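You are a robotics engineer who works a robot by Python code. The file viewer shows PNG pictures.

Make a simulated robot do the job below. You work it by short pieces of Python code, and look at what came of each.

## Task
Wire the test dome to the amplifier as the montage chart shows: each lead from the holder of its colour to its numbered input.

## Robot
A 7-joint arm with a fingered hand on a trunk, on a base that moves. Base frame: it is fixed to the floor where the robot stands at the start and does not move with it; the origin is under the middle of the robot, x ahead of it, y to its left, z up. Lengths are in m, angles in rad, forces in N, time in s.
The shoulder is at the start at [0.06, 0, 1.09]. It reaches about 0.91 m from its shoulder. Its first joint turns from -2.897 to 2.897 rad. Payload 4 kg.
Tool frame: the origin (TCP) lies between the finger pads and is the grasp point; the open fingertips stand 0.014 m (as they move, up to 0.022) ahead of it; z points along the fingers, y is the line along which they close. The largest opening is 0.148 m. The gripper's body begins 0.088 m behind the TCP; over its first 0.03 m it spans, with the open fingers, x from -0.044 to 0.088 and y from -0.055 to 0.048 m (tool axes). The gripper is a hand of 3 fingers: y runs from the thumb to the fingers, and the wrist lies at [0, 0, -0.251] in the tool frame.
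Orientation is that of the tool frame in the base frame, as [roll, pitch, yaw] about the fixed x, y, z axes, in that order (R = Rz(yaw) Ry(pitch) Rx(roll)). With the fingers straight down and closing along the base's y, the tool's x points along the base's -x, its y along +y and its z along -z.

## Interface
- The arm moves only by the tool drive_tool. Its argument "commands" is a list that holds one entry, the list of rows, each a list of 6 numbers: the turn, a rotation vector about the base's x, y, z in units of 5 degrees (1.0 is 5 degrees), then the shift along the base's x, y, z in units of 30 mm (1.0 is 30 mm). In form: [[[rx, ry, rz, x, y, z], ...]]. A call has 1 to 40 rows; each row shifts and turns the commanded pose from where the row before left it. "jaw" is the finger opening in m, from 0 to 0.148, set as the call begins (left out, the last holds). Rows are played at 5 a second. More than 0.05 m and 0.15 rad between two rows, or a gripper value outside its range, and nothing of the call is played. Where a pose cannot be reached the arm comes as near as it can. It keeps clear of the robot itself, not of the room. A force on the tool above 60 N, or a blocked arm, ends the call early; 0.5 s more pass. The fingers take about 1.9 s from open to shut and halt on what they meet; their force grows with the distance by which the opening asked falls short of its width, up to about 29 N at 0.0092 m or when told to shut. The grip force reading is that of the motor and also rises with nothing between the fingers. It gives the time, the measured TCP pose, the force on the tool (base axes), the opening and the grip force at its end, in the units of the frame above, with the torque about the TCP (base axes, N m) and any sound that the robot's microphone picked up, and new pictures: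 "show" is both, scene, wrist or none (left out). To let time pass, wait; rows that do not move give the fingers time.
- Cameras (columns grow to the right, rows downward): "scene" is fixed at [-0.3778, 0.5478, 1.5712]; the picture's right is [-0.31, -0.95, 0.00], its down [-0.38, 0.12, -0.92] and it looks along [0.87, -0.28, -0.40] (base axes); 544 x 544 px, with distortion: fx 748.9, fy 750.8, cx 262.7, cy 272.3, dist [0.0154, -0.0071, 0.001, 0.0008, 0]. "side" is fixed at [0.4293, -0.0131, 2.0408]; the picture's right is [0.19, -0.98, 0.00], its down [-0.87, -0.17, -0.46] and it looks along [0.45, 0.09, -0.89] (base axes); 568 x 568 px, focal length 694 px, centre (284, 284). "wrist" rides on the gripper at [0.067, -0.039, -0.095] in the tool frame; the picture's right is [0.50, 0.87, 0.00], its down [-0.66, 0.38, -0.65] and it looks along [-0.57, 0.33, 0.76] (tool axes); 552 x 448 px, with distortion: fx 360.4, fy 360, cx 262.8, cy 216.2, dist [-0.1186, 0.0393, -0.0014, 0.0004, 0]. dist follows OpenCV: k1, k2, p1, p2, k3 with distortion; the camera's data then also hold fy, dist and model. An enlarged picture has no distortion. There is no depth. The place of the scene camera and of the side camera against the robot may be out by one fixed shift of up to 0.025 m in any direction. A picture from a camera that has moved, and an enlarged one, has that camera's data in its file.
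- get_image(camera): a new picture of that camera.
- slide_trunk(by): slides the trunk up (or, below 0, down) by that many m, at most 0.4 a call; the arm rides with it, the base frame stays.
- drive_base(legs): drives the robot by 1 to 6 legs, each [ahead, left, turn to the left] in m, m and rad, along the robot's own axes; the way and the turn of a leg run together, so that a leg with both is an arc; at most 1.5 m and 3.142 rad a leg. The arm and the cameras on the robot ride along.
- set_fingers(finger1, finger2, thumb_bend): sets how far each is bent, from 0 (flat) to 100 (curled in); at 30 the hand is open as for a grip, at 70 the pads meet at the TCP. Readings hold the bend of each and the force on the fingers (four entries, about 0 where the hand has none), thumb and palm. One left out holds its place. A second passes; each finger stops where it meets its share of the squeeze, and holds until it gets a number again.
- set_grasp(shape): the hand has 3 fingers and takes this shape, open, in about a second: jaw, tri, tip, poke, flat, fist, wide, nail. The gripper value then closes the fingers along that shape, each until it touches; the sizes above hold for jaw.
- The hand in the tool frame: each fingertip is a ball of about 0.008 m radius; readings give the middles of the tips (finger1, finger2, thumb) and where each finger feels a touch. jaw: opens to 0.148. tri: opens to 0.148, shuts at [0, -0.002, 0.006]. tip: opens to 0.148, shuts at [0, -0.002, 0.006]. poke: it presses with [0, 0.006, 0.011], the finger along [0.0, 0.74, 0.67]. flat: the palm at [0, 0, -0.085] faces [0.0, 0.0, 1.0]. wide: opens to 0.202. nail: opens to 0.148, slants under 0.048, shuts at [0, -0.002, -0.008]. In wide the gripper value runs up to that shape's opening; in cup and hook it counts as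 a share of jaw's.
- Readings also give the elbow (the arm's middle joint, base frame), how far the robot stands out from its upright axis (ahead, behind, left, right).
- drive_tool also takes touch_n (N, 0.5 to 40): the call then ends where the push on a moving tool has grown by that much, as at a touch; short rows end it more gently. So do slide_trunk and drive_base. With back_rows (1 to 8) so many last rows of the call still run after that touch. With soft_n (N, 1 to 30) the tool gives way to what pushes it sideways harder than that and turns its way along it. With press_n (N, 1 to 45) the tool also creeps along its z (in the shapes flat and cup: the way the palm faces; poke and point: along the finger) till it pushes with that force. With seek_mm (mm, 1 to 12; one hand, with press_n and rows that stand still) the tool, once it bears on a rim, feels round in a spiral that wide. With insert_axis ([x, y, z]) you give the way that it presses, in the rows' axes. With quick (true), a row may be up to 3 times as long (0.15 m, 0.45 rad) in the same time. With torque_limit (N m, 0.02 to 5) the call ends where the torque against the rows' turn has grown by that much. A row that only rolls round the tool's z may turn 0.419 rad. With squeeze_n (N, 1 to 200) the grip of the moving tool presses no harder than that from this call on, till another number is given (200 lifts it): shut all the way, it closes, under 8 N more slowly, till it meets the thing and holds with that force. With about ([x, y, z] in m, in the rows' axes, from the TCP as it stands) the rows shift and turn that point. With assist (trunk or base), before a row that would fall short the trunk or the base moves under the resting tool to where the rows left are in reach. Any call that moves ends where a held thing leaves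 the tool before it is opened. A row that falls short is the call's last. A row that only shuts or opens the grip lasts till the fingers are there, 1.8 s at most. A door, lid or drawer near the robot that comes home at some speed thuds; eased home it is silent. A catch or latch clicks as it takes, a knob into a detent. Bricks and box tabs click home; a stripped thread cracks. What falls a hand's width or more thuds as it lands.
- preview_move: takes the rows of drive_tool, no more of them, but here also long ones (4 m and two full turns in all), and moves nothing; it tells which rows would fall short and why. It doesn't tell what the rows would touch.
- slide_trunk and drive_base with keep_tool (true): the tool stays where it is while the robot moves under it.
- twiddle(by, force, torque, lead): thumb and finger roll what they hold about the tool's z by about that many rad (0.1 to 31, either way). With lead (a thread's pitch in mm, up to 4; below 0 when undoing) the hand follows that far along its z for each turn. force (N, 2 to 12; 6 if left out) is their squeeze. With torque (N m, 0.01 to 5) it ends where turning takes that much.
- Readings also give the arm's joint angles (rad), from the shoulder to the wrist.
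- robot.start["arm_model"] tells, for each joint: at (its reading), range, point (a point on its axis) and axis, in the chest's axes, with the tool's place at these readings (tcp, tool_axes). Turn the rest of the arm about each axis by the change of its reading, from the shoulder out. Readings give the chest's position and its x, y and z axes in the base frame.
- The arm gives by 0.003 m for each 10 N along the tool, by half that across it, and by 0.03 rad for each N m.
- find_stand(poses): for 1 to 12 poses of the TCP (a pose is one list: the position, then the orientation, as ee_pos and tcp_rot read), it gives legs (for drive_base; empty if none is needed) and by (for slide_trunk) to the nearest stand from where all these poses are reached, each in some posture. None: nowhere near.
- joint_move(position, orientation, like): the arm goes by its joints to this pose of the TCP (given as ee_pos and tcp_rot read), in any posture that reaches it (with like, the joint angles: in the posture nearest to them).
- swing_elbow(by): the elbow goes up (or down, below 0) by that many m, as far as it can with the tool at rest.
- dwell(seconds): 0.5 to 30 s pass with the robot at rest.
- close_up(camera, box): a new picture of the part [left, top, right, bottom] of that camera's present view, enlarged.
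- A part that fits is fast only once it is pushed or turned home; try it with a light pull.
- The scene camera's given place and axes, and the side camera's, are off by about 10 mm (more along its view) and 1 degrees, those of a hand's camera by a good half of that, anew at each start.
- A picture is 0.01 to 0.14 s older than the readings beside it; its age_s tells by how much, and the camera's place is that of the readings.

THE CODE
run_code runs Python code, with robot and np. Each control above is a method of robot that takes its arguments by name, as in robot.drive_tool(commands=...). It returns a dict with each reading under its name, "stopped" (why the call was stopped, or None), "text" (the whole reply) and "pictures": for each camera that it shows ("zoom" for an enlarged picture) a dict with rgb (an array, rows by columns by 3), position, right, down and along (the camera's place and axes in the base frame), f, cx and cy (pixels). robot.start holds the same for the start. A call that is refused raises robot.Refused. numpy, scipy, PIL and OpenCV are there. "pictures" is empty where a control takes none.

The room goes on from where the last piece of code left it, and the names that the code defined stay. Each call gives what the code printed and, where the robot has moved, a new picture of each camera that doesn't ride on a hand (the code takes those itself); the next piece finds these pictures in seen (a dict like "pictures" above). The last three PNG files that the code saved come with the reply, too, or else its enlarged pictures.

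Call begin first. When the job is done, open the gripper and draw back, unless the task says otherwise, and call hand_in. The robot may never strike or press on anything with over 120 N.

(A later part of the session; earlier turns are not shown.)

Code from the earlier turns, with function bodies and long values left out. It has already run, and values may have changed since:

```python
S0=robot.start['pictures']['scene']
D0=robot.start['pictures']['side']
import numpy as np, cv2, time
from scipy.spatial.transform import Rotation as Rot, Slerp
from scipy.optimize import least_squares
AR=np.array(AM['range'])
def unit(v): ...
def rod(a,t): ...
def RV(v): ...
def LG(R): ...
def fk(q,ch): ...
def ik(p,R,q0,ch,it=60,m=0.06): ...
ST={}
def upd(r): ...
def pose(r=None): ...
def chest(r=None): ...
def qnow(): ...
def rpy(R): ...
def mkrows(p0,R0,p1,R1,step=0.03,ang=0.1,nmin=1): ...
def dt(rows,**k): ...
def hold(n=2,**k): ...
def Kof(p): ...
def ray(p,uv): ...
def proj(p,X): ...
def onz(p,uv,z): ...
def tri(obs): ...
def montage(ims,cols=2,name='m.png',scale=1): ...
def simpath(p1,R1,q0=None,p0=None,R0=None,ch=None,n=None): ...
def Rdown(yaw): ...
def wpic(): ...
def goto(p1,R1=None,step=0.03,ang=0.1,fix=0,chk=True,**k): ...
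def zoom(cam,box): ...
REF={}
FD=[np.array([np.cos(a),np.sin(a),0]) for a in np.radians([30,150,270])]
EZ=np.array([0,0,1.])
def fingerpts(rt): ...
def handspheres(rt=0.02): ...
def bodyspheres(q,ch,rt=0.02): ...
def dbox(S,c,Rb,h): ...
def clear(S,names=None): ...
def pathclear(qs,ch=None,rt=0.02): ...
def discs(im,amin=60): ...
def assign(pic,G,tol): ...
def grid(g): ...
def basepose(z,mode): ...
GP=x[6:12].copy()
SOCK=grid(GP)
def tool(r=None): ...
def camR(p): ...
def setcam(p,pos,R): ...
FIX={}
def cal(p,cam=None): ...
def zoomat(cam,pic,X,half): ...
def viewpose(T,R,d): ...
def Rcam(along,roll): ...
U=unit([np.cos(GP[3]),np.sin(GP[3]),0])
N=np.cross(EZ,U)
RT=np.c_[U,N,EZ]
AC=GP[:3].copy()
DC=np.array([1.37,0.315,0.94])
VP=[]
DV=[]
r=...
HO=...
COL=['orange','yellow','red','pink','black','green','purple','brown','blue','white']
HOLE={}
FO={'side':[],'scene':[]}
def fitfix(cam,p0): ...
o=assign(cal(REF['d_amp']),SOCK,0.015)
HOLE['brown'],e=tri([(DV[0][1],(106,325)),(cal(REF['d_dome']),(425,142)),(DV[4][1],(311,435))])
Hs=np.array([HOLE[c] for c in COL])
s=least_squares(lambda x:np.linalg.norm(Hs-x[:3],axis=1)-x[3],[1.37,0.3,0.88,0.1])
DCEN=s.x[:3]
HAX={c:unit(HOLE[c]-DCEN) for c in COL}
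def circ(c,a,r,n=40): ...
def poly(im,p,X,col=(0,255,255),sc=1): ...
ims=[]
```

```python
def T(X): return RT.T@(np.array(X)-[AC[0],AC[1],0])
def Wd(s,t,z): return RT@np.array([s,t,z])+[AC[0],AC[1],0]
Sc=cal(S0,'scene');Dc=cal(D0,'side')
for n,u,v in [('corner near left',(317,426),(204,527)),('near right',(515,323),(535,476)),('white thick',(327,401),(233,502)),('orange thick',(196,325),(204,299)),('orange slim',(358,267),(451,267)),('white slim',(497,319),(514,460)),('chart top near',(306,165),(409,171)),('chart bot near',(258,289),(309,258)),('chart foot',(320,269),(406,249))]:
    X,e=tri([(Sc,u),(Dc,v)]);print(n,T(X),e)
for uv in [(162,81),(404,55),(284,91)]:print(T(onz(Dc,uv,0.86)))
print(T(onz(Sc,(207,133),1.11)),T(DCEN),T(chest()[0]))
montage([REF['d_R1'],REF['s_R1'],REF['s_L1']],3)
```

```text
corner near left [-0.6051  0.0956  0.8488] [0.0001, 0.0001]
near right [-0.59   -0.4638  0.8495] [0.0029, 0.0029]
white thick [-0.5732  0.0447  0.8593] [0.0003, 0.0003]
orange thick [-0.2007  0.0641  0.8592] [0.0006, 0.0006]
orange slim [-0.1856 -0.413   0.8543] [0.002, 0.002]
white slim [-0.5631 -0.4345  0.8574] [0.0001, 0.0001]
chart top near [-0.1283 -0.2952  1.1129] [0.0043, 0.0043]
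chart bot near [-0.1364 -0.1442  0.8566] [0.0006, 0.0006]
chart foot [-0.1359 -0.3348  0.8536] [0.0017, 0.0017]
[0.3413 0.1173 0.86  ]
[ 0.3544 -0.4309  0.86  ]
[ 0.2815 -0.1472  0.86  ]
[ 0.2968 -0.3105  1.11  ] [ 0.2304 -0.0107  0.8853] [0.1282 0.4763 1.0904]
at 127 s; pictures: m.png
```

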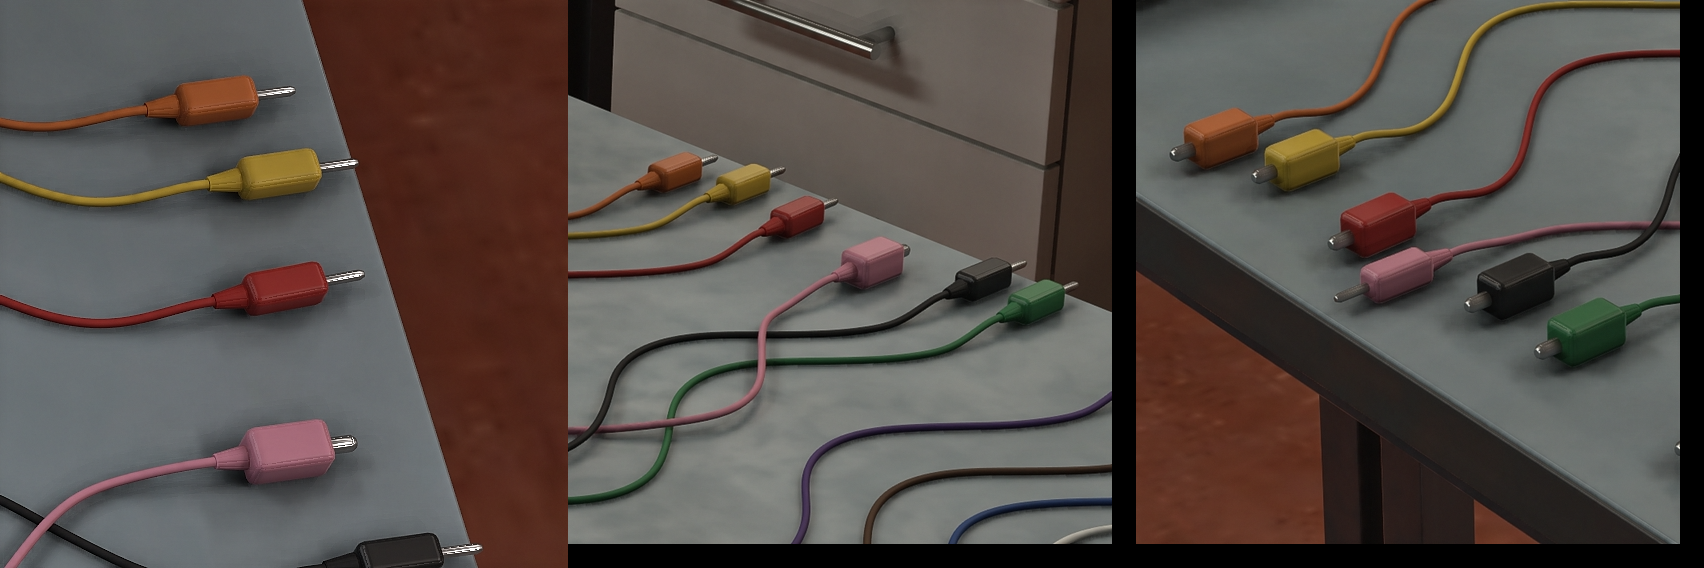

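```python
ZT=0.85
up=unit([0,-0.155,0.26]);upW=RT@up
OBS={'table':(Wd(0.4,-0.18,ZT-0.02),RT,np.array([1.005,0.28,0.02])),
 'amp':(Wd(0,0,0.873),RT,np.array([0.068,0.095,0.023])),
 'dome':(DCEN,0.101),'domebase':(Wd(0.23,-0.011,0.868),RT,np.array([0.105,0.105,0.018])),
 'chart':(Wd(0.08,-0.222,0.982),np.c_[U,np.cross(upW,U),upW],np.array([0.218,0.005,0.155])),
 'chartfoot':(Wd(0.08,-0.24,0.853),RT,np.array([0.218,0.1,0.004])),
 'chartprop':(Wd(0.08,-0.27,0.92),RT,np.array([0.19,0.04,0.07])),
 'next':(Wd(0.9,-0.15,0.9),RT,np.array([0.5,0.25,0.02])),'nextchart':(Wd(0.85,-0.25,1.0),RT,np.array([0.25,0.1,0.15]))}
lib=r'''
TOPS={'t':2,'f1':0}
def Rpick(d,th,top='t'):
    d=unit([d[0],d[1],0]);z=d*np.sin(th)-EZ*np.cos(th);upv=d*np.cos(th)+EZ*np.sin(th)
    f=FD[TOPS[top]]
    return np.c_[upv,np.cross(z,upv),z]@np.c_[f,np.cross(EZ,f),EZ].T
def pinchpt(w,top='t'):
    r=(w/2+0.008)/0.866
    return -FD[TOPS[top]]*r*0.5+EZ*0.006
def chestat(s,t,h=1.09,hd=None):
    hd=GP[3]-np.pi/2 if hd is None else hd
    return Wd(s,t,h),rod(EZ,hd)
def iksols(p,R,ch,n=14,seed=0):
    rs=np.random.RandomState(seed);out=[]
    for i in range(n):
        q0=np.array([0,0.5,0,1.5,0,1,0])+rs.uniform(-1,1,7)*[0.8,0.4,0.8,0.5,2.5,1,2.8]
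        q,e=ik(p,R,np.clip(q0,AR[:,0],AR[:,1]),ch)
        if e<5e-4:out.append(q)
    return out
def margin(q): return np.minimum(q-AR[:,0],AR[:,1]-q).min()
'''
open('lib3.py','a').write(lib);exec(lib)
for top in ['t','f1']:
  for yo in [0,15,25]:
    d=rod(EZ,np.radians(yo))@-N
    R=Rpick(d,np.radians(62),top);p=Wd(-0.186,-0.408,ZT+0.009)-R@pinchpt(0.012,top)
    for bs in [-0.1,-0.35]:
        ch=chestat(bs,0.44)
        so=sorted(iksols(p,R,ch),key=lambda q:abs(q[2]))
        print(top,yo,bs,len(so))
        for q in so[:2]:print('   ',q.round(2),{k:v for k,v in pathclear([q],ch).items() if v<0.04})
```

```text
t 0 -0.1 14
    [ 0.17  1.15  0.03  1.23 -0.39 -0.33 -2.87] {'table': -0.002, 'chart': 0.004, 'chartfoot': 0.013, 'chartprop': 0.033}
    [0.21 1.15 0.1  1.23 2.8  0.32 0.17] {'table': -0.002, 'chart': 0.004, 'chartfoot': 0.013, 'chartprop': 0.033}
t 0 -0.35 14
    [-0.28  1.19  0.    1.12 -2.33  0.35 -0.65] {'table': -0.002, 'chart': 0.004, 'chartfoot': 0.013, 'chartprop': 0.033}
    [-0.23  1.2   0.1   1.12  0.82 -0.38  2.4 ] {'table': -0.002, 'chart': 0.004, 'chartfoot': 0.013, 'chartprop': 0.033}
t 15 -0.1 14
    [0.41 1.22 0.31 1.11 1.82 0.33 0.76] {'table': -0.002, 'chartfoot': 0.017}
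    [ 0.52  1.27  0.53  1.11 -1.42 -0.22 -2.47] {'table': -0.002, 'chartfoot': 0.017}
t 15 -0.35 14
    [-0.24  1.18 -0.11  1.16  2.8   0.3   0.38] {'table': -0.002, 'chartfoot': 0.017}
    [-0.28  1.19 -0.18  1.16 -0.39 -0.32 -2.64] {'table': -0.002, 'chartfoot': 0.017}
t 25 -0.1 12
    [0.34 1.28 0.08 0.94 1.53 0.6  1.13] {'table': -0.002, 'chartfoot': 0.023}
    [ 0.59  1.38  0.69  0.94 -2.36 -0.34 -1.77] {'table': -0.002, 'chartfoot': 0.023}
t 25 -0.35 14
    [-0.18  1.2  -0.12  1.11 -0.89 -0.41 -2.33] {'table': -0.002, 'chartfoot': 0.023}
    [0.06 1.23 0.34 1.11 2.36 0.23 0.3 ] {'table': -0.002, 'chartfoot': 0.023}
f1 0 -0.1 9
    [ 0.08  1.15 -0.12  1.23  2.66  0.37 -1.6 ] {'table': -0.002, 'chart': 0.004, 'chartfoot': 0.013, 'chartprop': 0.002}
    [ 0.01  1.16 -0.24  1.23  2.61  0.4  -1.45] {'table': -0.002, 'chart': 0.004, 'chartfoot': 0.013, 'chartprop': 0.002}
f1 0 -0.35 14
    [-0.38  1.2  -0.18  1.12  0.75 -0.28  0.61] {'table': -0.002, 'chart': 0.004, 'chartfoot': 0.013, 'chartprop': 0.002}
    [-0.17  1.21  0.21  1.12 -2.32  0.43 -2.94] {'table': -0.002, 'chart': 0.004, 'chartfoot': 0.013, 'chartprop': 0.002}
f1 15 -0.1 9
    [ 0.3   1.2   0.1   1.11 -1.23 -0.43  1.89] {'table': -0.002, 'chartfoot': 0.017, 'chartprop': 0.004}
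    [ 0.32  1.2   0.13  1.11 -1.24 -0.42  1.88] {'table': -0.002, 'chartfoot': 0.017, 'chartprop': 0.004}
f1 15 -0.35 9
    [-0.03  1.2   0.29  1.16  0.07 -0.27  0.69] {'table': -0.002, 'chartfoot': 0.017, 'chartprop': 0.004}
    [-0.35  1.2  -0.3   1.16 -0.47 -0.35  1.72] {'table': -0.002, 'chartfoot': 0.017, 'chartprop': 0.004}
f1 25 -0.1 10
    [ 0.34  1.28  0.09  0.94  1.53  0.6  -0.97] {'table': -0.002, 'chartfoot': 0.023, 'chartprop': 0.02}
    [ 0.37  1.28  0.15  0.94  1.47  0.57 -0.96] {'table': -0.002, 'chartfoot': 0.023, 'chartprop': 0.02}
f1 25 -0.35 10
    [-0.11  1.2   0.02  1.11  2.25  0.35 -1.4 ] {'table': -0.002, 'chartfoot': 0.023, 'chartprop': 0.02}
    [-0.07  1.2   0.08  1.11 -0.89 -0.33  1.68] {'table': -0.002, 'chartfoot': 0.023, 'chartprop': 0.02}
at 127 s; pictures: none, as the robot has not moved
```

```python
lib=r'''
def baseto(s,t,**k):
    c,Rc=chest();d=Rc.T@(Wd(s,t,c[2])-c);hd=np.arctan2(Rc[1,0],Rc[0,0])
    da=GP[3]-np.pi/2-hd
    legs=[[float(d[0]),float(d[1]),0.0]]
    if abs(da)>0.03:legs.append([0,0,float(da)])
    r=upd(robot.drive_base(legs=legs,**k))
    if r['stopped']:print('BASE STOP',r['stopped'])
    return r
def safego(p1,R1=None,mc=0.02,rt=0.02,ign=(),**k):
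    if R1 is None:R1=pose()[1]
    qs,e=simpath(np.array(p1),R1);c={n:v for n,v in pathclear(qs,rt=rt).items() if n not in ign}
    if min(c.values())<mc: raise RuntimeError('clearance %s'%c)
    if e>0.003:print('ik err',e)
    return goto(p1,R1,**k)
'''
open('lib3.py','a').write(lib);exec(lib)
safego(Wd(0.15,0.05,1.1),Rdown(1.9),rt=0.082)
r=baseto(-0.27,0.44);print(T(chest()[0]),T(pose()[0]),r['robot x, y, heading'])
PV=[]
for tg,yaw,al,d in [(Wd(-0.27,-0.41,ZT),1.9,Wd(0,-0.9,-1)-Wd(0,0,0),0.27),(Wd(-0.29,-0.41,ZT),2.6,RT@[0.5,-0.9,-1],0.25),(Wd(-0.29,0.06,ZT),1.9,RT@[0,0.0,-1],0.25),(Wd(-0.29,0.06,ZT),2.8,RT@[0.6,-0.1,-1],0.25)]:
    al=unit(al);R1=Rcam(al,yaw);p1=viewpose(tg,R1,d)
    try:safego(p1,R1,rt=0.082)
    except RuntimeError as e:print(e);continue
    hold();w=cal(wpic());PV.append((w,cal(zoomat('wrist',w,tg,170))))
montage([v[1] for v in PV],2)
```

```text
[-0.2764  0.4392  1.0903] [-0.275   0.0107  1.1026] [0.7497, 0.5693, -1.25]
ik err 0.017556513309653233
PREVIEW: would fall short: row 12 (row 12: the arm is stretched; short by 0.021 m and 0.017 rad; no clear posture reaches the last pose from here; it does with the base 0.1 m ahead and 0.0 to the left; it does with the tool turned by [-0.314, -0.401, 0.14] rad about the base axes; with assist the robot looks for a place from which the rows are in reach)
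fingertips at the last pose, as now bent (base frame): [[1.017, -0.068, 0.934], [1.033, -0.208, 0.951], [0.906, -0.148, 0.972]]
preview
at 144 s; pictures: scene, side, m.png
```

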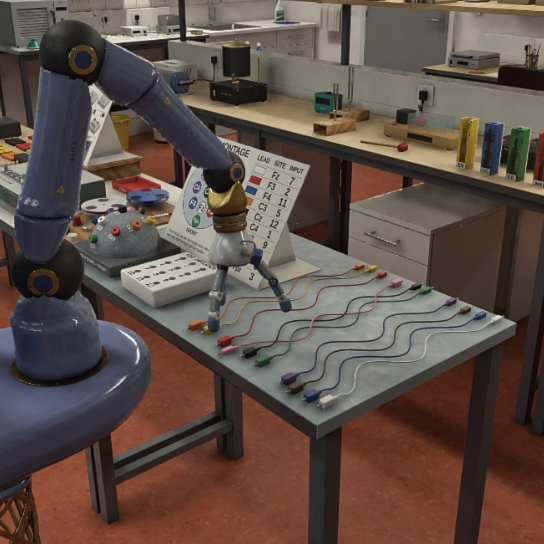

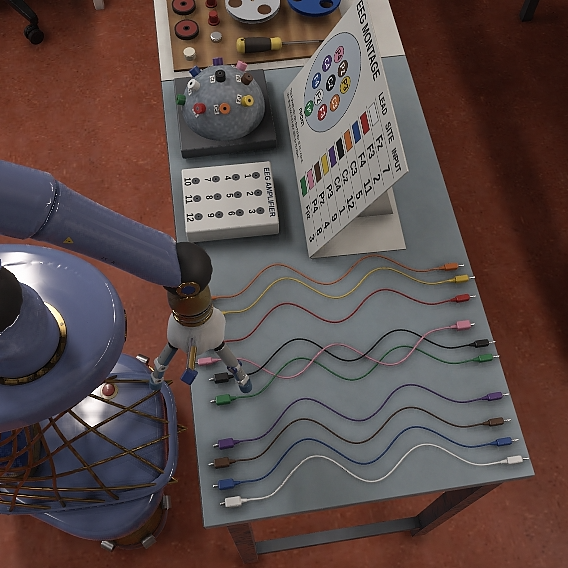

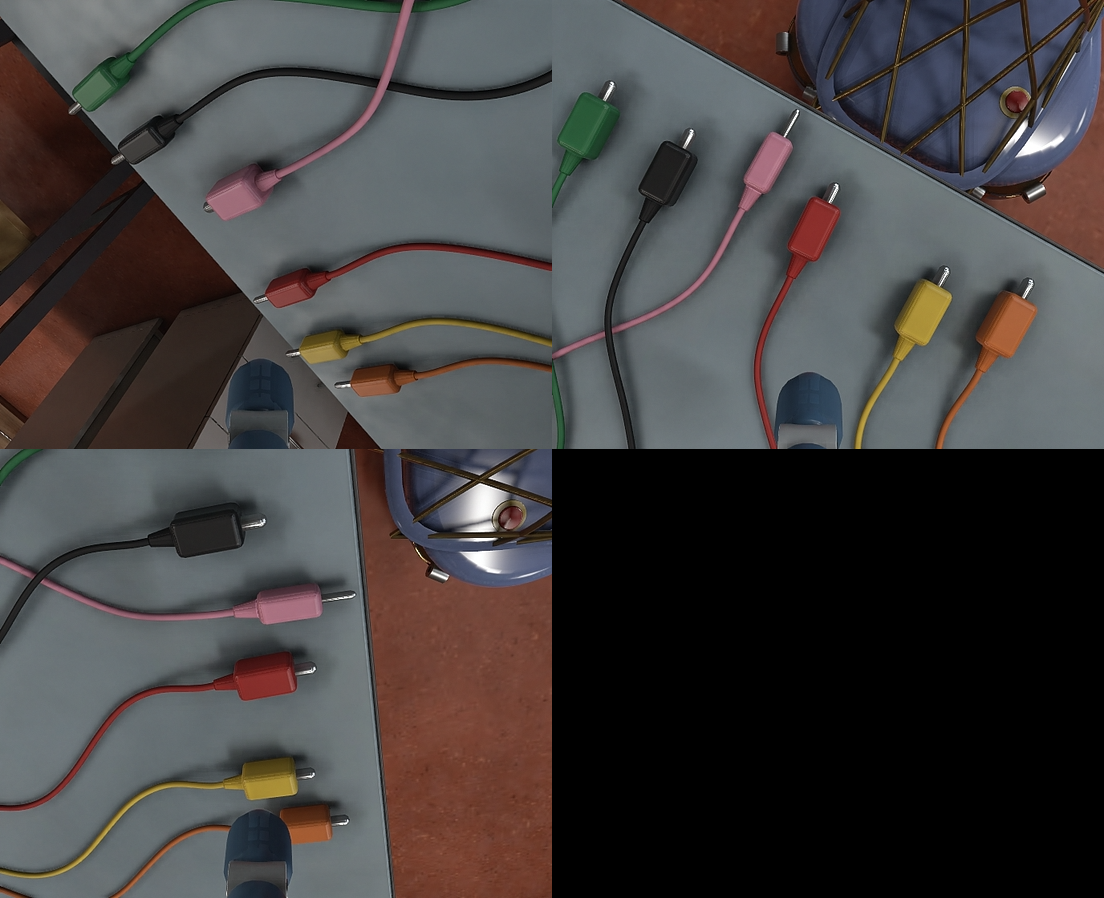

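```python
lib=r'''
from scipy.spatial import ConvexHull
from scipy.ndimage import map_coordinates
from scipy.optimize import minimize
# plug frame: origin body centre, x to the pin; dims: L,W,H,pin len,pin r,boot len
DIM={'slim':[0.028,0.014,0.014,0.016,0.0017,0.012],'thick':[0.028,0.018,0.018,0.011,0.0025,0.012]}
_sp=np.array([[np.cos(a)*np.cos(b),np.sin(a)*np.cos(b),np.sin(b)] for a in np.arange(8)*np.pi/4 for b in (-np.pi/4,0,np.pi/4)]+[[0,0,1],[0,0,-1]])
def plugparts(d):
    L,W,H,pl,pr,bl=d;c=0.002
    body=np.array([[sx*(L/2-c),sy*(W/2-c),sz*(H/2-c)] for sx in(-1,1) for sy in(-1,1) for sz in(-1,1)])
    body=(body[:,None]+_sp*c).reshape(-1,3)
    t=np.arange(12)*np.pi/6;ring=np.c_[0*t,np.cos(t),np.sin(t)]
    pin=np.vstack([ring*pr+[L/2,0,0],_sp*pr+[L/2+pl-pr,0,0]])
    boot=np.vstack([ring*0.0042+[-L/2,0,0],ring*0.0026+[-L/2-bl,0,0]])
    return body,pin,boot
def hulls(pic,c,R,d):
    out=[]
    for P in plugparts(d):
        uv=proj(pic,P@R.T+c);h=ConvexHull(uv);out.append((uv[h.vertices],P[h.vertices],h.equations))
    return out
def drawplug(im,pic,c,R,d,col=(0,255,255)):
    for uv,_,_ in hulls(pic,c,R,d):cv2.polylines(im,[np.round(uv*16).astype(np.int32)],True,col,1,cv2.LINE_AA,4)
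def edgepts(pic,c,R,d,occ=None):
    H=hulls(pic,c,R,d);X=[];Nn=[];sc=pic['f']/((c-pic['position'])@pic['along'])
    for k,(uv,P,_) in enumerate(H):
        for i in range(len(uv)):
            j=(i+1)%len(uv);e=uv[j]-uv[i];l=np.linalg.norm(e);n=int(l/sc/0.0012+0.6)
            for s in (np.arange(n)+0.5)/max(n,1):
                u=uv[i]+e*s
                if any((H[m][2][:,:2]@u+H[m][2][:,2]).max()<0.0004*sc for m in range(3) if m!=k):continue
                x=P[i]+(P[j]-P[i])*s
                if k==2 and x[0]<-d[0]/2-d[5]+1e-4:continue
                X.append(x);Nn.append([e[1]/l,-e[0]/l])
    X=np.array(X);Nn=np.array(Nn);uv=proj(pic,X@R.T+c);h,w=pic['rgb'].shape[:2]
    ok=(uv[:,0]>3)&(uv[:,1]>3)&(uv[:,0]<w-4)&(uv[:,1]<h-4)
    if occ is not None:
        o=pic['position'];Xw=X@R.T+c;v=Xw-o;dd=np.linalg.norm(v,axis=1);v/=dd[:,None]
        for s in occ:
            tt=v@(s[:3]-o);ds=np.linalg.norm(o+v*tt[:,None]-s[:3],axis=1);ok&=~((ds<s[3]+0.001)&(tt<dd+0.002))
    return X[ok],Nn[ok],uv[ok],sc
def labim(pic):
    if '_lab' not in pic:
        l=cv2.cvtColor(pic['rgb'].astype(np.float32)/255,cv2.COLOR_RGB2LAB);pic['_lab']=cv2.GaussianBlur(l,(0,0),0.7)
    return pic['_lab']
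def fitplug(pics,c,R,d,free=(1,1,1,1,1,1),rng=(0.003,0.002,0.0012,0.0008,0.0006),occ=None,prior=(0.004,0.25)):
    free=np.array(free,bool);c0,R0=c.copy(),R.copy()
    for rg in rng:
        data=[]
        for pic in pics:
            X,Nn,uv,sc=edgepts(pic,c,R,d,occ)
            if len(X)==0:continue
            m=max(2,int(rg*sc));o=np.arange(-m-1,m+2)
            P=uv[:,None]+Nn[:,None]*o[None,:,None];L=labim(pic)
            v=np.stack([map_coordinates(L[...,i],[P[...,1],P[...,0]],order=1,mode='nearest') for i in range(3)],-1)
            g=np.linalg.norm((v[:,2:]-v[:,:-2])*[0.6,1,1],axis=2);oo=o[1:-1]
            j=(np.sqrt(g)*np.exp(-0.5*(oo/(1.3*m))**2)).argmax(1);gm=g[np.arange(len(j)),j]
            data.append((pic,X,Nn,uv+Nn*oo[j][:,None],sc,np.clip(gm/8,0,1)))
        def app(x):
            y=np.zeros(6);y[free]=x;return c+y[:3],R@RV(y[3:])
        def res(x):
            cc,RR=app(x)
            return np.concatenate([((proj(p,X@RR.T+cc)-t)*Nn).sum(1)/sc/0.0003*w for p,X,Nn,t,sc,w in data]+[(cc-c0)/prior[0],LG(R0.T@RR)/prior[1]])
        s=least_squares(res,np.zeros(free.sum()),loss='cauchy',x_scale=np.array([1e-3]*3+[0.05]*3)[free]);c,R=app(s.x)
    return c,R,float(np.mean(np.abs(s.fun[:-6])<1))
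def Rflat(dirv):
    x=unit([dirv[0],dirv[1],0]);return np.c_[x,np.cross(EZ,x),EZ]
def crop(pic,X,half,out=400):
    u=proj(pic,X)[0];sc=pic['f']/((X-pic['position'])@pic['along']);k=out/(2*half*sc)
    M=np.array([[k,0,out/2-k*u[0]],[0,k,out/2-k*u[1]]]);o={a:b for a,b in pic.items() if a!='_lab'}
    o['rgb']=cv2.warpAffine(pic['rgb'],M,(out,out),flags=cv2.INTER_CUBIC)
    o['f']=pic['f']*k;o['cx']=k*pic['cx']+M[0,2];o['cy']=k*pic['cy']+M[1,2]
    if 'fy' in pic:o['fy']=pic['fy']*k
    return o
def showfit(pics,c,R,d,half=0.04,out=400):
    ims=[]
    for p in pics:
        o=crop(p,c,half,out);im=o['rgb'].copy();drawplug(im,o,c,R,d);ims.append(im)
    return ims
'''
open('lib4.py','w').write(lib);exec(lib)
a,b=PV[1][1],PV[2][1];ims=[]
for n,k,t1,b1,t2,b2 in [('pink','slim',(244.5,111),(195,210),(355,146),(234,163)),('red','thick',(284,184),(240,277),(316,219),(215,236))]:
    tp,e1=tri([(a,t1),(b,t2)]);be,e2=tri([(a,b1),(b,b2)]);print(n,T(tp),T(be),np.linalg.norm(tp-be),e1,e2)
    d=DIM[k];R=Rflat(tp-be);c=tp-R[:,0]*(d[0]/2+d[3])
    pics=[a,b,cal(REF['d_L1']),cal(REF['s_L1'])]
    c,R,q=fitplug(pics[:2],c,R,d,free=(1,1,1,0,0,1));print(T(c),q)
    ims+=showfit(pics,c,R,d)
montage(ims,4)
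```

```text
pink [-0.327   0.0959  0.8579] [-0.324   0.047   0.8542] 0.04909258568186689 [0.0009, 0.0009] [0.0, 0.0]
[-0.3248  0.0686  0.8577] 0.8047619047619048
red [-0.296   0.0773  0.8592] [-0.2917  0.0327  0.8573] 0.044886384746038906 [0.0007, 0.0007] [0.0004, 0.0004]
[-0.2938  0.0537  0.8584] 0.6456310679611651
at 144 s; pictures: m.png
```

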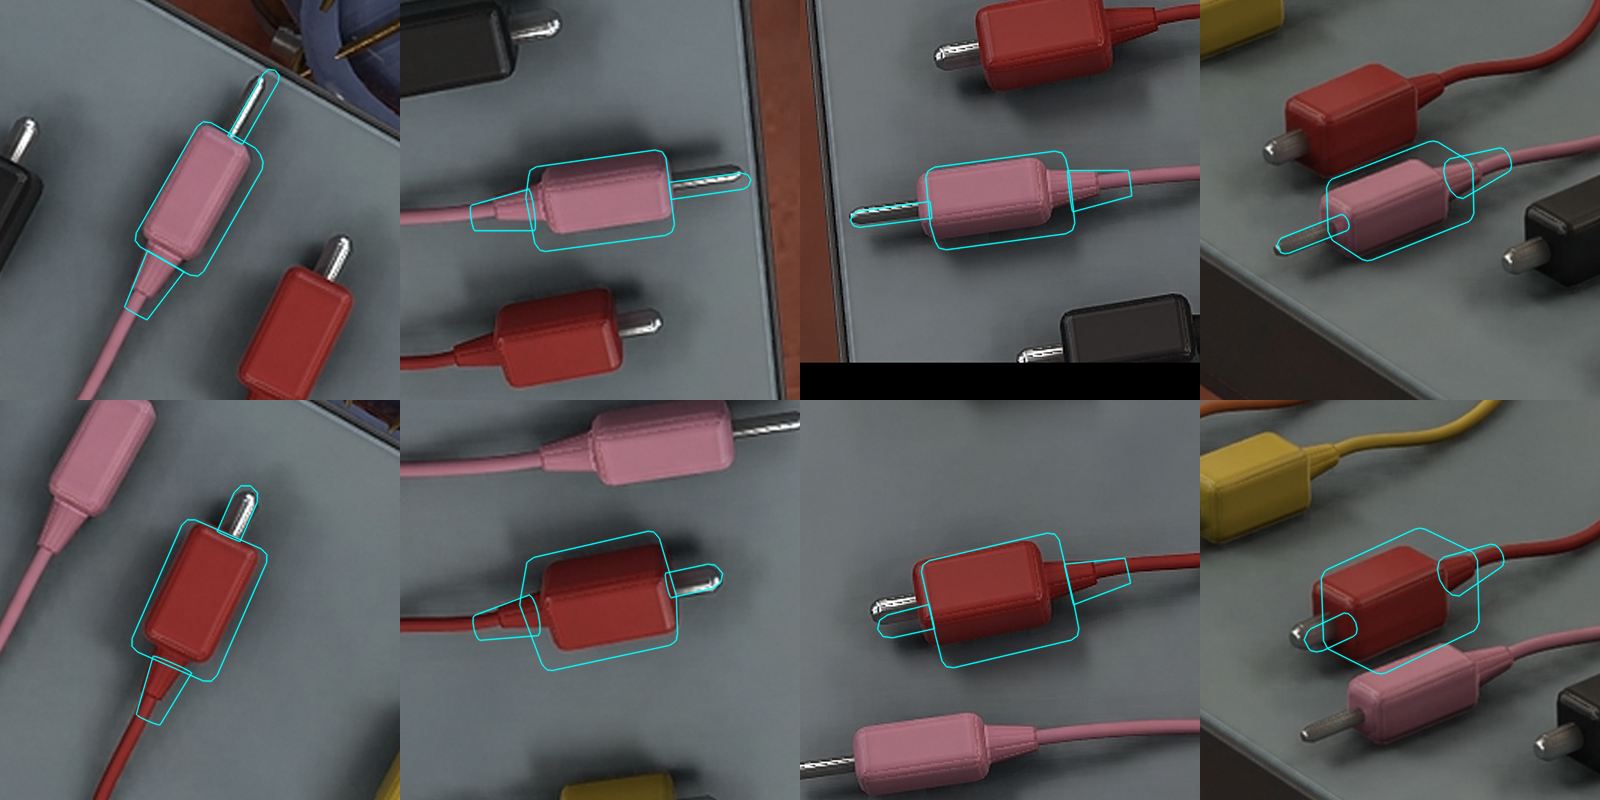

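```python
DIM={'slim':[0.025,0.011,0.011,0.014,0.0016,0.010],'thick':[0.025,0.014,0.014,0.009,0.0025,0.010]}
lib=lib.replace("ring*0.0042","ring*0.0037").replace("ring*0.0026","ring*0.0021").replace("DIM={'slim':[0.028,0.014,0.014,0.016,0.0017,0.012],'thick':[0.028,0.018,0.018,0.011,0.0025,0.012]}","DIM="+repr(DIM));open('lib4.py','w').write(lib);exec(lib)
ims=[]
for n,k,t1,b1,t2,b2 in [('pink','slim',(244.5,111),(195,210),(355,146),(234,163)),('red','thick',(284,184),(240,277),(316,219),(215,236))]:
    tp,e1=tri([(a,t1),(b,t2)]);be,e2=tri([(a,b1),(b,b2)])
    d=DIM[k];R=Rflat(tp-be);c=(tp+be)/2-R[:,0]*(d[3]-d[5])/2
    pics=[a,b,cal(REF['d_L1']),cal(REF['s_L1'])]
    c,R,q=fitplug(pics[:2],c,R,d,free=(1,1,1,0,0,1),rng=(0.0015,0.001,0.0008,0.0006));print(T(c),q)
    ims+=showfit(pics,c,R,d,half=0.03)
montage(ims,4)
```

```text
[-0.3263  0.0698  0.8573] 0.6460674157303371
[-0.2944  0.0557  0.8586] 0.7267441860465116
at 144 s; pictures: m.png
```

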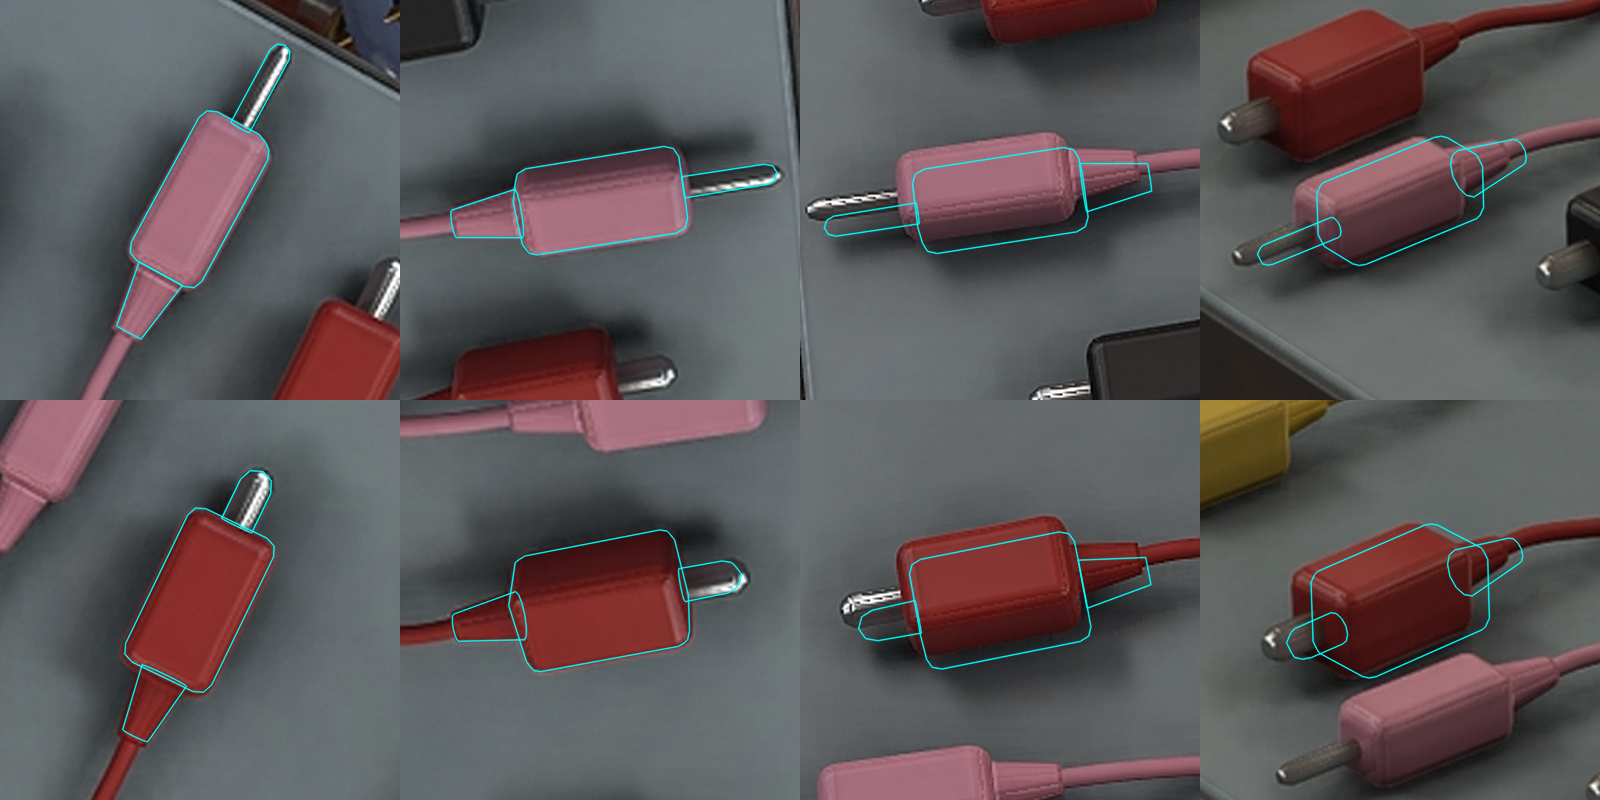

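```python
DIM={'slim':[0.026,0.011,0.011,0.014,0.0016,0.010],'thick':[0.026,0.014,0.014,0.009,0.0025,0.010]}
open('lib4.py','a').write('\nDIM='+repr(DIM)+'\n')
ZT=0.8516
def ampcheck(z):
    o=assign(z,SOCK,0.012);d=np.array([onz(z,v[:2],GP[2])-SOCK[i] for i,v in o.items()]);return len(o),(d@RT).mean(0),d.std(0)
for yaw,al in [(2.4,[0.4,-0.1,-1]),(3.0,[0.9,-0.1,-1])]:
    R1=Rcam(unit(RT@al),yaw);safego(viewpose(AC,R1,0.27),R1,rt=0.082);hold()
    w=cal(wpic());z=cal(zoomat('wrist',w,AC,160));print(ampcheck(z))
def fromtwo(pic,tip,be,k):
    d=DIM[k];z=ZT+d[2]/2;tp=onz(pic,tip,z);be=onz(pic,be,z);R=Rflat(tp-be);return (tp+be)/2-R[:,0]*(d[3]-d[5])/2,R
PL={};ims=[]
for n,k,pi,tip,be in [('pink','slim',1,(244.5,111),(195,210)),('red','thick',1,(284,184),(240,277)),('black','thick',1,(138,129),(93,221)),('yellow','thick',1,(394,267),(348,359)),('orange','thick',1,(478,278),(429,370)),('green','thick',1,(59,81),(14,176)),
    ('red','slim',0,(255,302),(328,276)),('yellow','slim',0,(287,353),(360,339)),('orange','slim',0,(335,387),(415,375)),('pink','thick',0,(205,208),(279,175)),('black','slim',0,(112,161),(184,119)),('green','slim',0,(71,112),(135,56))]:
    pic=PV[pi][1];c,R=fromtwo(pic,tip,be,k);c,R,q=fitplug([pic],c,R,DIM[k],free=(1,1,0,0,0,1),rng=(0.0015,0.001,0.0008,0.0006));PL[n,k]=(c,R);print(n,k,T(c),round(q,2))
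    ims+=showfit([pic],c,R,DIM[k],0.03,200)
    for ref in (['d_L1','s_L1'] if pi else ['d_R1','s_R1']):
        ims+=showfit([cal(REF[ref])],c,R,DIM[k],0.03,200)
montage(ims,6)
```

```text
(12, array([-0.0015, -0.0011,  0.    ]), array([0.0001, 0.0001, 0.    ]))
(12, array([-0.0022, -0.001 ,  0.    ]), array([0.0002, 0.0002, 0.    ]))
pink slim [-0.3263  0.0693  0.8571] 0.8
red thick [-0.2943  0.0551  0.8586] 0.78
black thick [-0.3608  0.0431  0.8586] 0.58
yellow thick [-0.2361  0.0486  0.8586] 0.68
orange thick [-0.2027  0.0626  0.8586] 0.66
green thick [-0.401   0.043   0.8586] 0.71
red slim [-0.2586 -0.4214  0.8571] 0.84
yellow slim [-0.2192 -0.4286  0.8571] 0.92
orange slim [-0.1902 -0.4151  0.8571] 0.72
pink thick [-0.314  -0.4084  0.8586] 0.66
black slim [-0.3521 -0.434   0.8571] 0.68
green slim [-0.3807 -0.4336  0.8571] 0.63
at 149 s; pictures: scene, side, m.png
```

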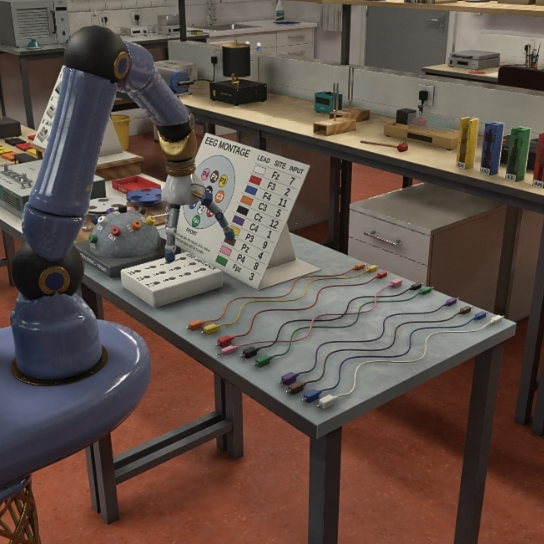

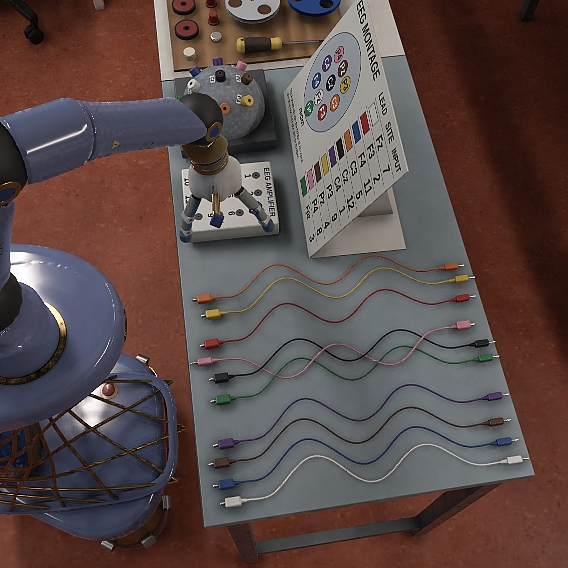

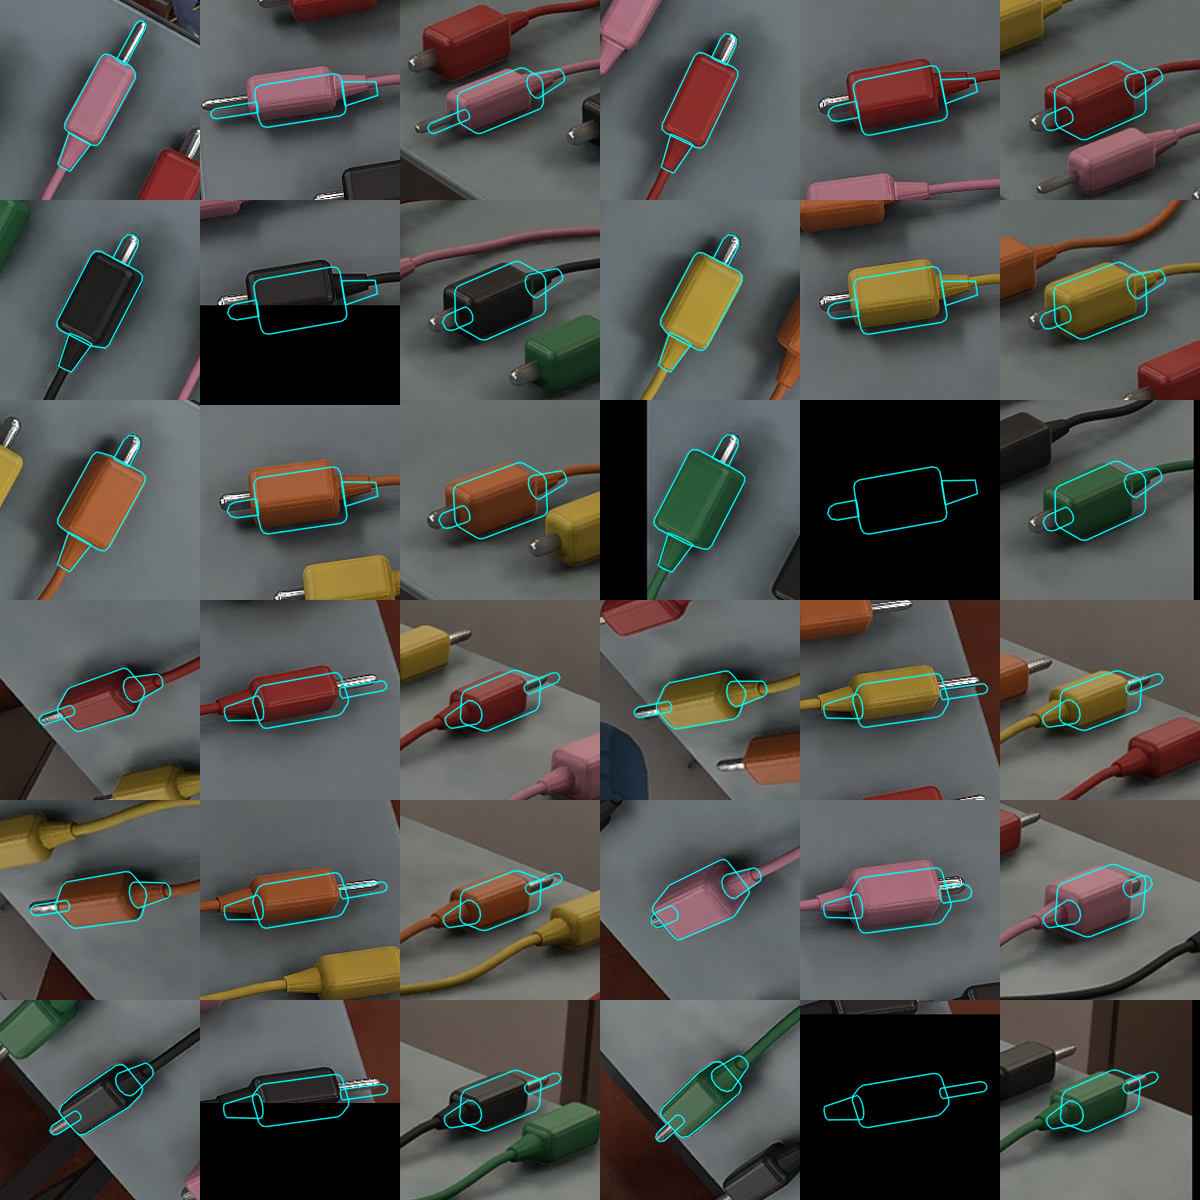

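```python
lib=r'''
def chest(r=None):
    r=r or ST['r'];return np.array(r['chest position'],float)+r.get('off',0),Rot.from_matrix(np.array(r['chest axes']).T).as_matrix()
def upd(r):
    if 'ee_pos' in r: r['off']=ST.get('off',np.zeros(3)).copy();ST['r']=r
    return r
def setoff(o):
    ST['off']=np.array(o,float);ST['r']['off']=ST['off'].copy()
def pose(r=None): return tool(r)
def pose_ee(r=None):
    r=r or ST['r'];return np.array(r['ee_pos'],float),Rot.from_euler('xyz',r['tcp_rot']).as_matrix()
def jm(p,R,like=None):
    k={} if like is None else dict(like=[float(a) for a in like])
    r=upd(robot.joint_move(position=[float(a) for a in p-ST['r']['off']],orientation=rpy(R),**k))
    if r['stopped']:print('STOP',r['stopped'])
    return r
def tips(r=None):
    r=r or ST['r'];p,R=tool(r);return np.array(r['fingertips'])@R.T+p
def shot(cam,X,half=None):
    if cam=='wrist':
        w=cal(dict(WP0,r=ST['r']),'wrist');return cal(zoomat('wrist',w,X,half or 130))
    return cal(zoomat(cam,Dc if cam=='side' else Sc,X,half or 47))
def info(r=None):
    r=r or ST['r'];p,R=tool(r)
    print('T',T(p),'F',RT.T@np.array(r.get('mean force',r['wrist_force'])),'ff',r['finger forces'],'gw',r['grip_width'],'gf',r['grasp_force'],'q',np.round(r['joint angles'],2),[ (k,r[k]) for k in r if 'sound' in k or 'heard' in k])
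'''
open('lib4.py','a').write(lib);exec(lib)
WP0={k:v for k,v in wpic().items()}
setoff(RT@[0.002,0.0015,0])
for k in PL:PL[k]=(PL[k][0]+ST['off'],PL[k][1])
TH=np.radians(57)
Rg=Rpick(-N,TH,'t');pg=Wd(-0.44,-0.40,ZT+0.06)-Rg@pinchpt(0.011)
hold(5,jaw=0.022)
safego(Wd(-0.27,-0.05,1.05),Rdown(3.0))
qs,e=simpath(pg,Rg);print(qs[-1],e,pathclear(qs))
print(robot.preview_move(commands=[mkrows(*pose(),pg,Rg)])['text']);info()
```

```text
[ 0.5406  1.1223  0.4955  1.1444 -0.8956  0.0027 -2.7804] 0.0001500646028537136 {'table': 0.051, 'amp': 0.225, 'dome': 0.393, 'domebase': 0.395, 'chart': 0.155, 'chartfoot': 0.207, 'chartprop': 0.183, 'next': 0.642, 'nextchart': 0.828}
every row is in reach
fingertips at the last pose, as now bent (base frame): [[0.843, -0.29, 0.912], [0.874, -0.279, 0.911], [0.864, -0.299, 0.936]]
T [-0.2686 -0.0476  1.0493] F [-0.2214 -0.0312 -0.2   ] ff [0.1, 0.1, 0.0, 0.0, 0.1, 0.0] gw 0.022 gf 0.0 q [ 0.55  0.32  0.68  1.75 -0.21  1.15 -2.48] []
at 154 s; pictures: scene, side
```

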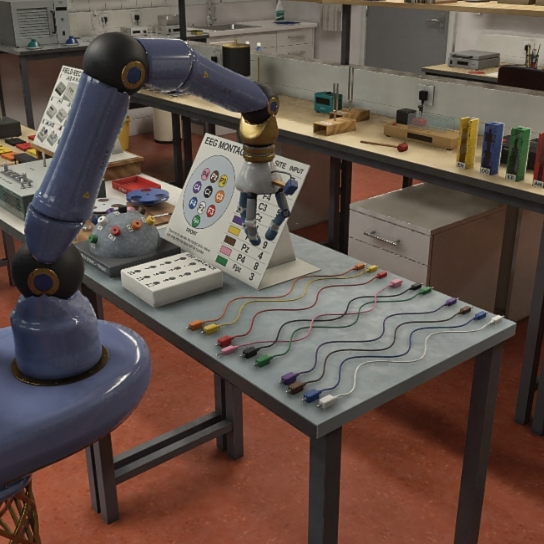

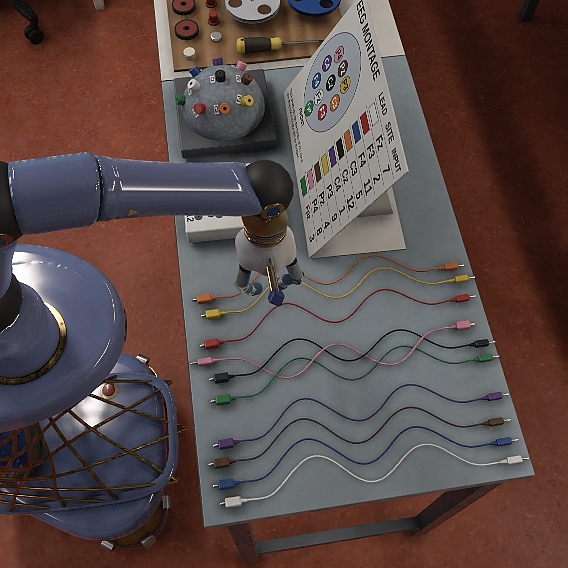

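```python
print(T(onz(Dc,(495,396),ZT+0.005)),T(onz(Dc,(483,357),ZT+0.005)))
pg=Wd(-0.418,-0.425,ZT+0.06)-Rg@pinchpt(0.011)
safego(pg,Rg,fix=1);info()
goto(pg-EZ*0.04,Rg,fix=1);hold(3);info();print(T(tips()[0]),T(tips()[1]))
r=dt(mkrows(pg,Rg,pg-EZ*0.018,Rg,step=0.001),touch_n=2.0);info();print(r['text'])
r=hold(4);info();print(T(tips()[0]),T(tips()[1]))
X=tips()[:2].mean(0)
montage([shot('wrist',X,200),shot('side',X),shot('scene',X)],3)
```

```text
[-0.4497 -0.4317  0.8566] [-0.3757 -0.4289  0.8566]
T [-0.419  -0.4243  0.9224] F [ 0.126  -0.2532  0.6   ] ff [0.1, 0.0, 0.0, 0.0, 0.1, 0.0] gw 0.022 gf 0.1 q [ 0.49  1.2   0.56  1.01 -1.09  0.09 -2.62] []
T [-0.4175 -0.4244  0.8813] F [-0.1868 -0.1166 -0.01  ] ff [0.0, 0.0, 0.0, 0.1, 0.0, 0.0] gw 0.022 gf 0.0 q [ 0.45  1.26  0.46  0.98 -1.09  0.   -2.57] []
[-0.4341 -0.4244  0.8701] [-0.4021 -0.424   0.8699]
STOP: stopped in row 6: the force on the tool changed by as much as was asked; the commanded pose now lies on the row's line, as far along as the tool got
T [-0.418  -0.4246  0.8807] F [-0.663  0.539  0.6  ] ff [1.8, 0.1, 0.1, 0.0, 0.1, 0.0] gw 0.0221 gf 0.0 q [ 0.45  1.26  0.46  0.98 -1.09  0.   -2.57] []
time_s: 162.6
ee_pos: [0.8891, -0.2984, 0.8798]
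tcp_rot: [-2.143, 0.006, -2.815]
wrist_force: [-0.8, 0.3, 0.6]
moment: [0.01, 0.04, -0.02]
grip_width: 0.0221
grasp_force: 0.0
shape: jaw
bend: [64.0, 64.0, 64.0]
finger forces: [1.8, 0.1, 0.1, 0.0, 0.1, 0.0]
fingertips: [[0.0162, 0.0091, 0.0062], [-0.0154, 0.0099, 0.0059], [-0.0001, -0.0196, 0.0053]]
touch: [[0.0251, 0.0197, 0.0039], -, -]
joint angles: [0.449, 1.26, 0.463, 0.981, -1.094, 0.002, -2.567]
elbow: [0.7432, 0.181, 1.162]
joints allow a turn about the tool's z of: [6.283, -2.094]
trunk travel left (down, up): [-0.526, 0.064]
robot x, y, heading: [0.7499, 0.5693, -1.248]
stands out: [0.891, 0.349, 0.328, 0.29]
chest position: [0.7502, 0.5671, 1.0913]
chest axes: [[0.3185, -0.9479, 0.0], [0.9479, 0.3185, -0.0001], [0.0001, 0.0, 1.0]]
stopped in row 6: the force on the tool changed by as much as was asked; the commanded pose now lies on the row's line, as far along as the tool got
T [-0.4184 -0.4239  0.8796] F [ 0.0788 -0.1108  2.15  ] ff [2.4, 0.0, 0.0, 0.0, 0.0, 0.0] gw 0.022 gf 0.1 q [ 0.45  1.26  0.46  0.98 -1.09  0.   -2.57] []
[-0.4345 -0.4242  0.8685] [-0.4029 -0.4235  0.8682]
at 164 s; pictures: scene, side, m.png
```

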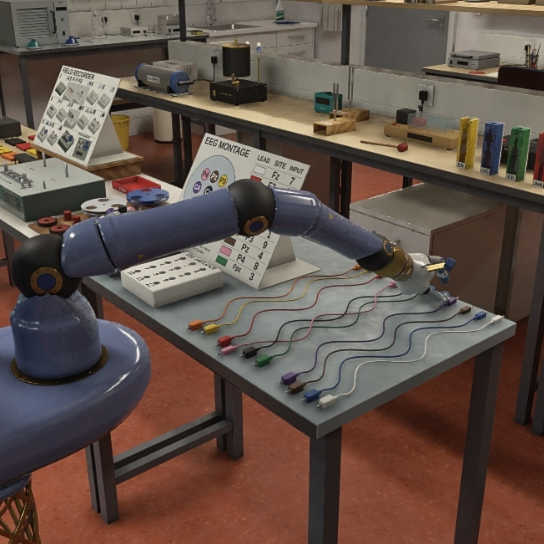

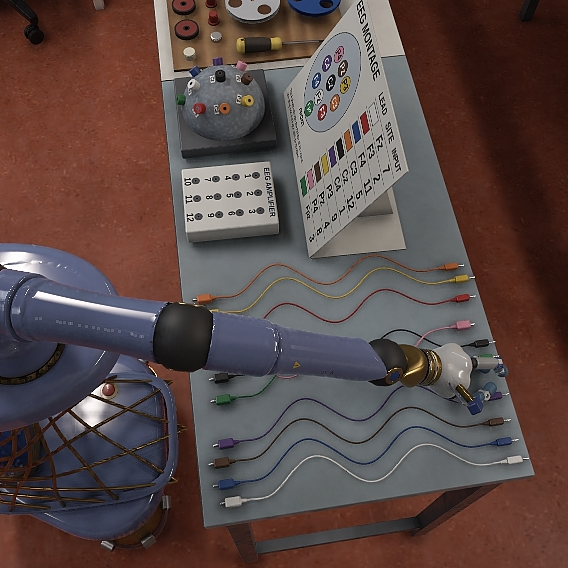

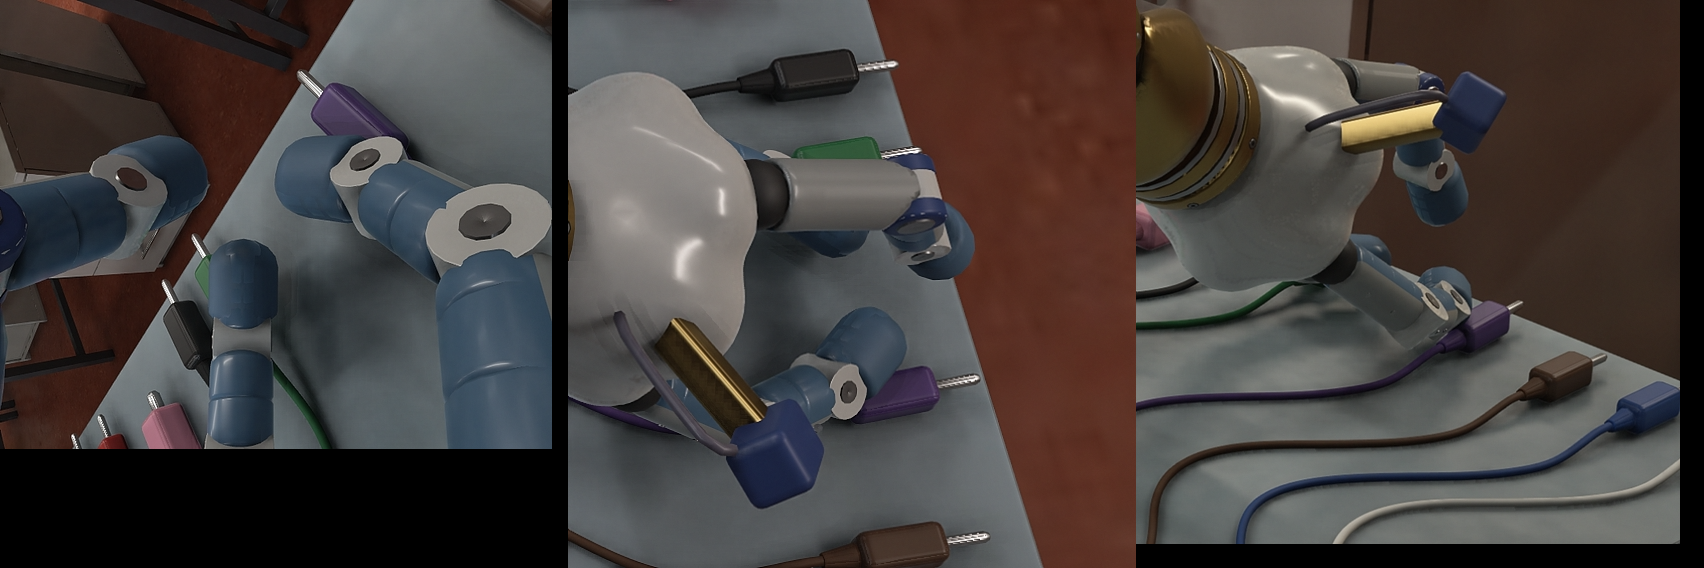

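```python
X=tips()[:2].mean(0)
a,b,c=shot('wrist',X,200),shot('side',X),shot('scene',X);p,R=tool()
for n,ob,f in [('dip1',[(a,(365,160)),(b,(281,392)),(c,(321,299))],0),('pip1',[(a,(485,220)),(c,(299,302))],0),('dipT',[(a,(133,179)),(c,(306,172))],2)]:
    Y,e=tri(ob);y=R.T@(Y-p);print(n,y,'r',y@FD[f],'tan',y@np.cross(EZ,FD[f]),e)
goto(pose()[0]+EZ*0.05);info()
```

```text
dip1 [ 0.0338  0.0112 -0.0066] r 0.034810300909078405 tan -0.007214583358197962 [0.0002, 0.0004, 0.0002]
pip1 [ 0.0465  0.0169 -0.0388] r 0.04875083355577944 tan -0.008594717073135066 [0.0002, 0.0002]
dipT [ 0.0067 -0.0299 -0.0107] r 0.029897243836580698 tan 0.006681217867345143 [0.0001, 0.0001]
T [-0.4174 -0.4254  0.928 ] F [-0.5058  0.0643 -0.2   ] ff [0.1, 0.0, 0.1, 0.0, 0.0, 0.0] gw 0.0227 gf 0.1 q [ 0.52  1.21  0.63  1.01 -1.13  0.12 -2.64] []
at 165 s; pictures: scene, side, 216_zoom.png, 217_zoom.png, 218_zoom.png
```

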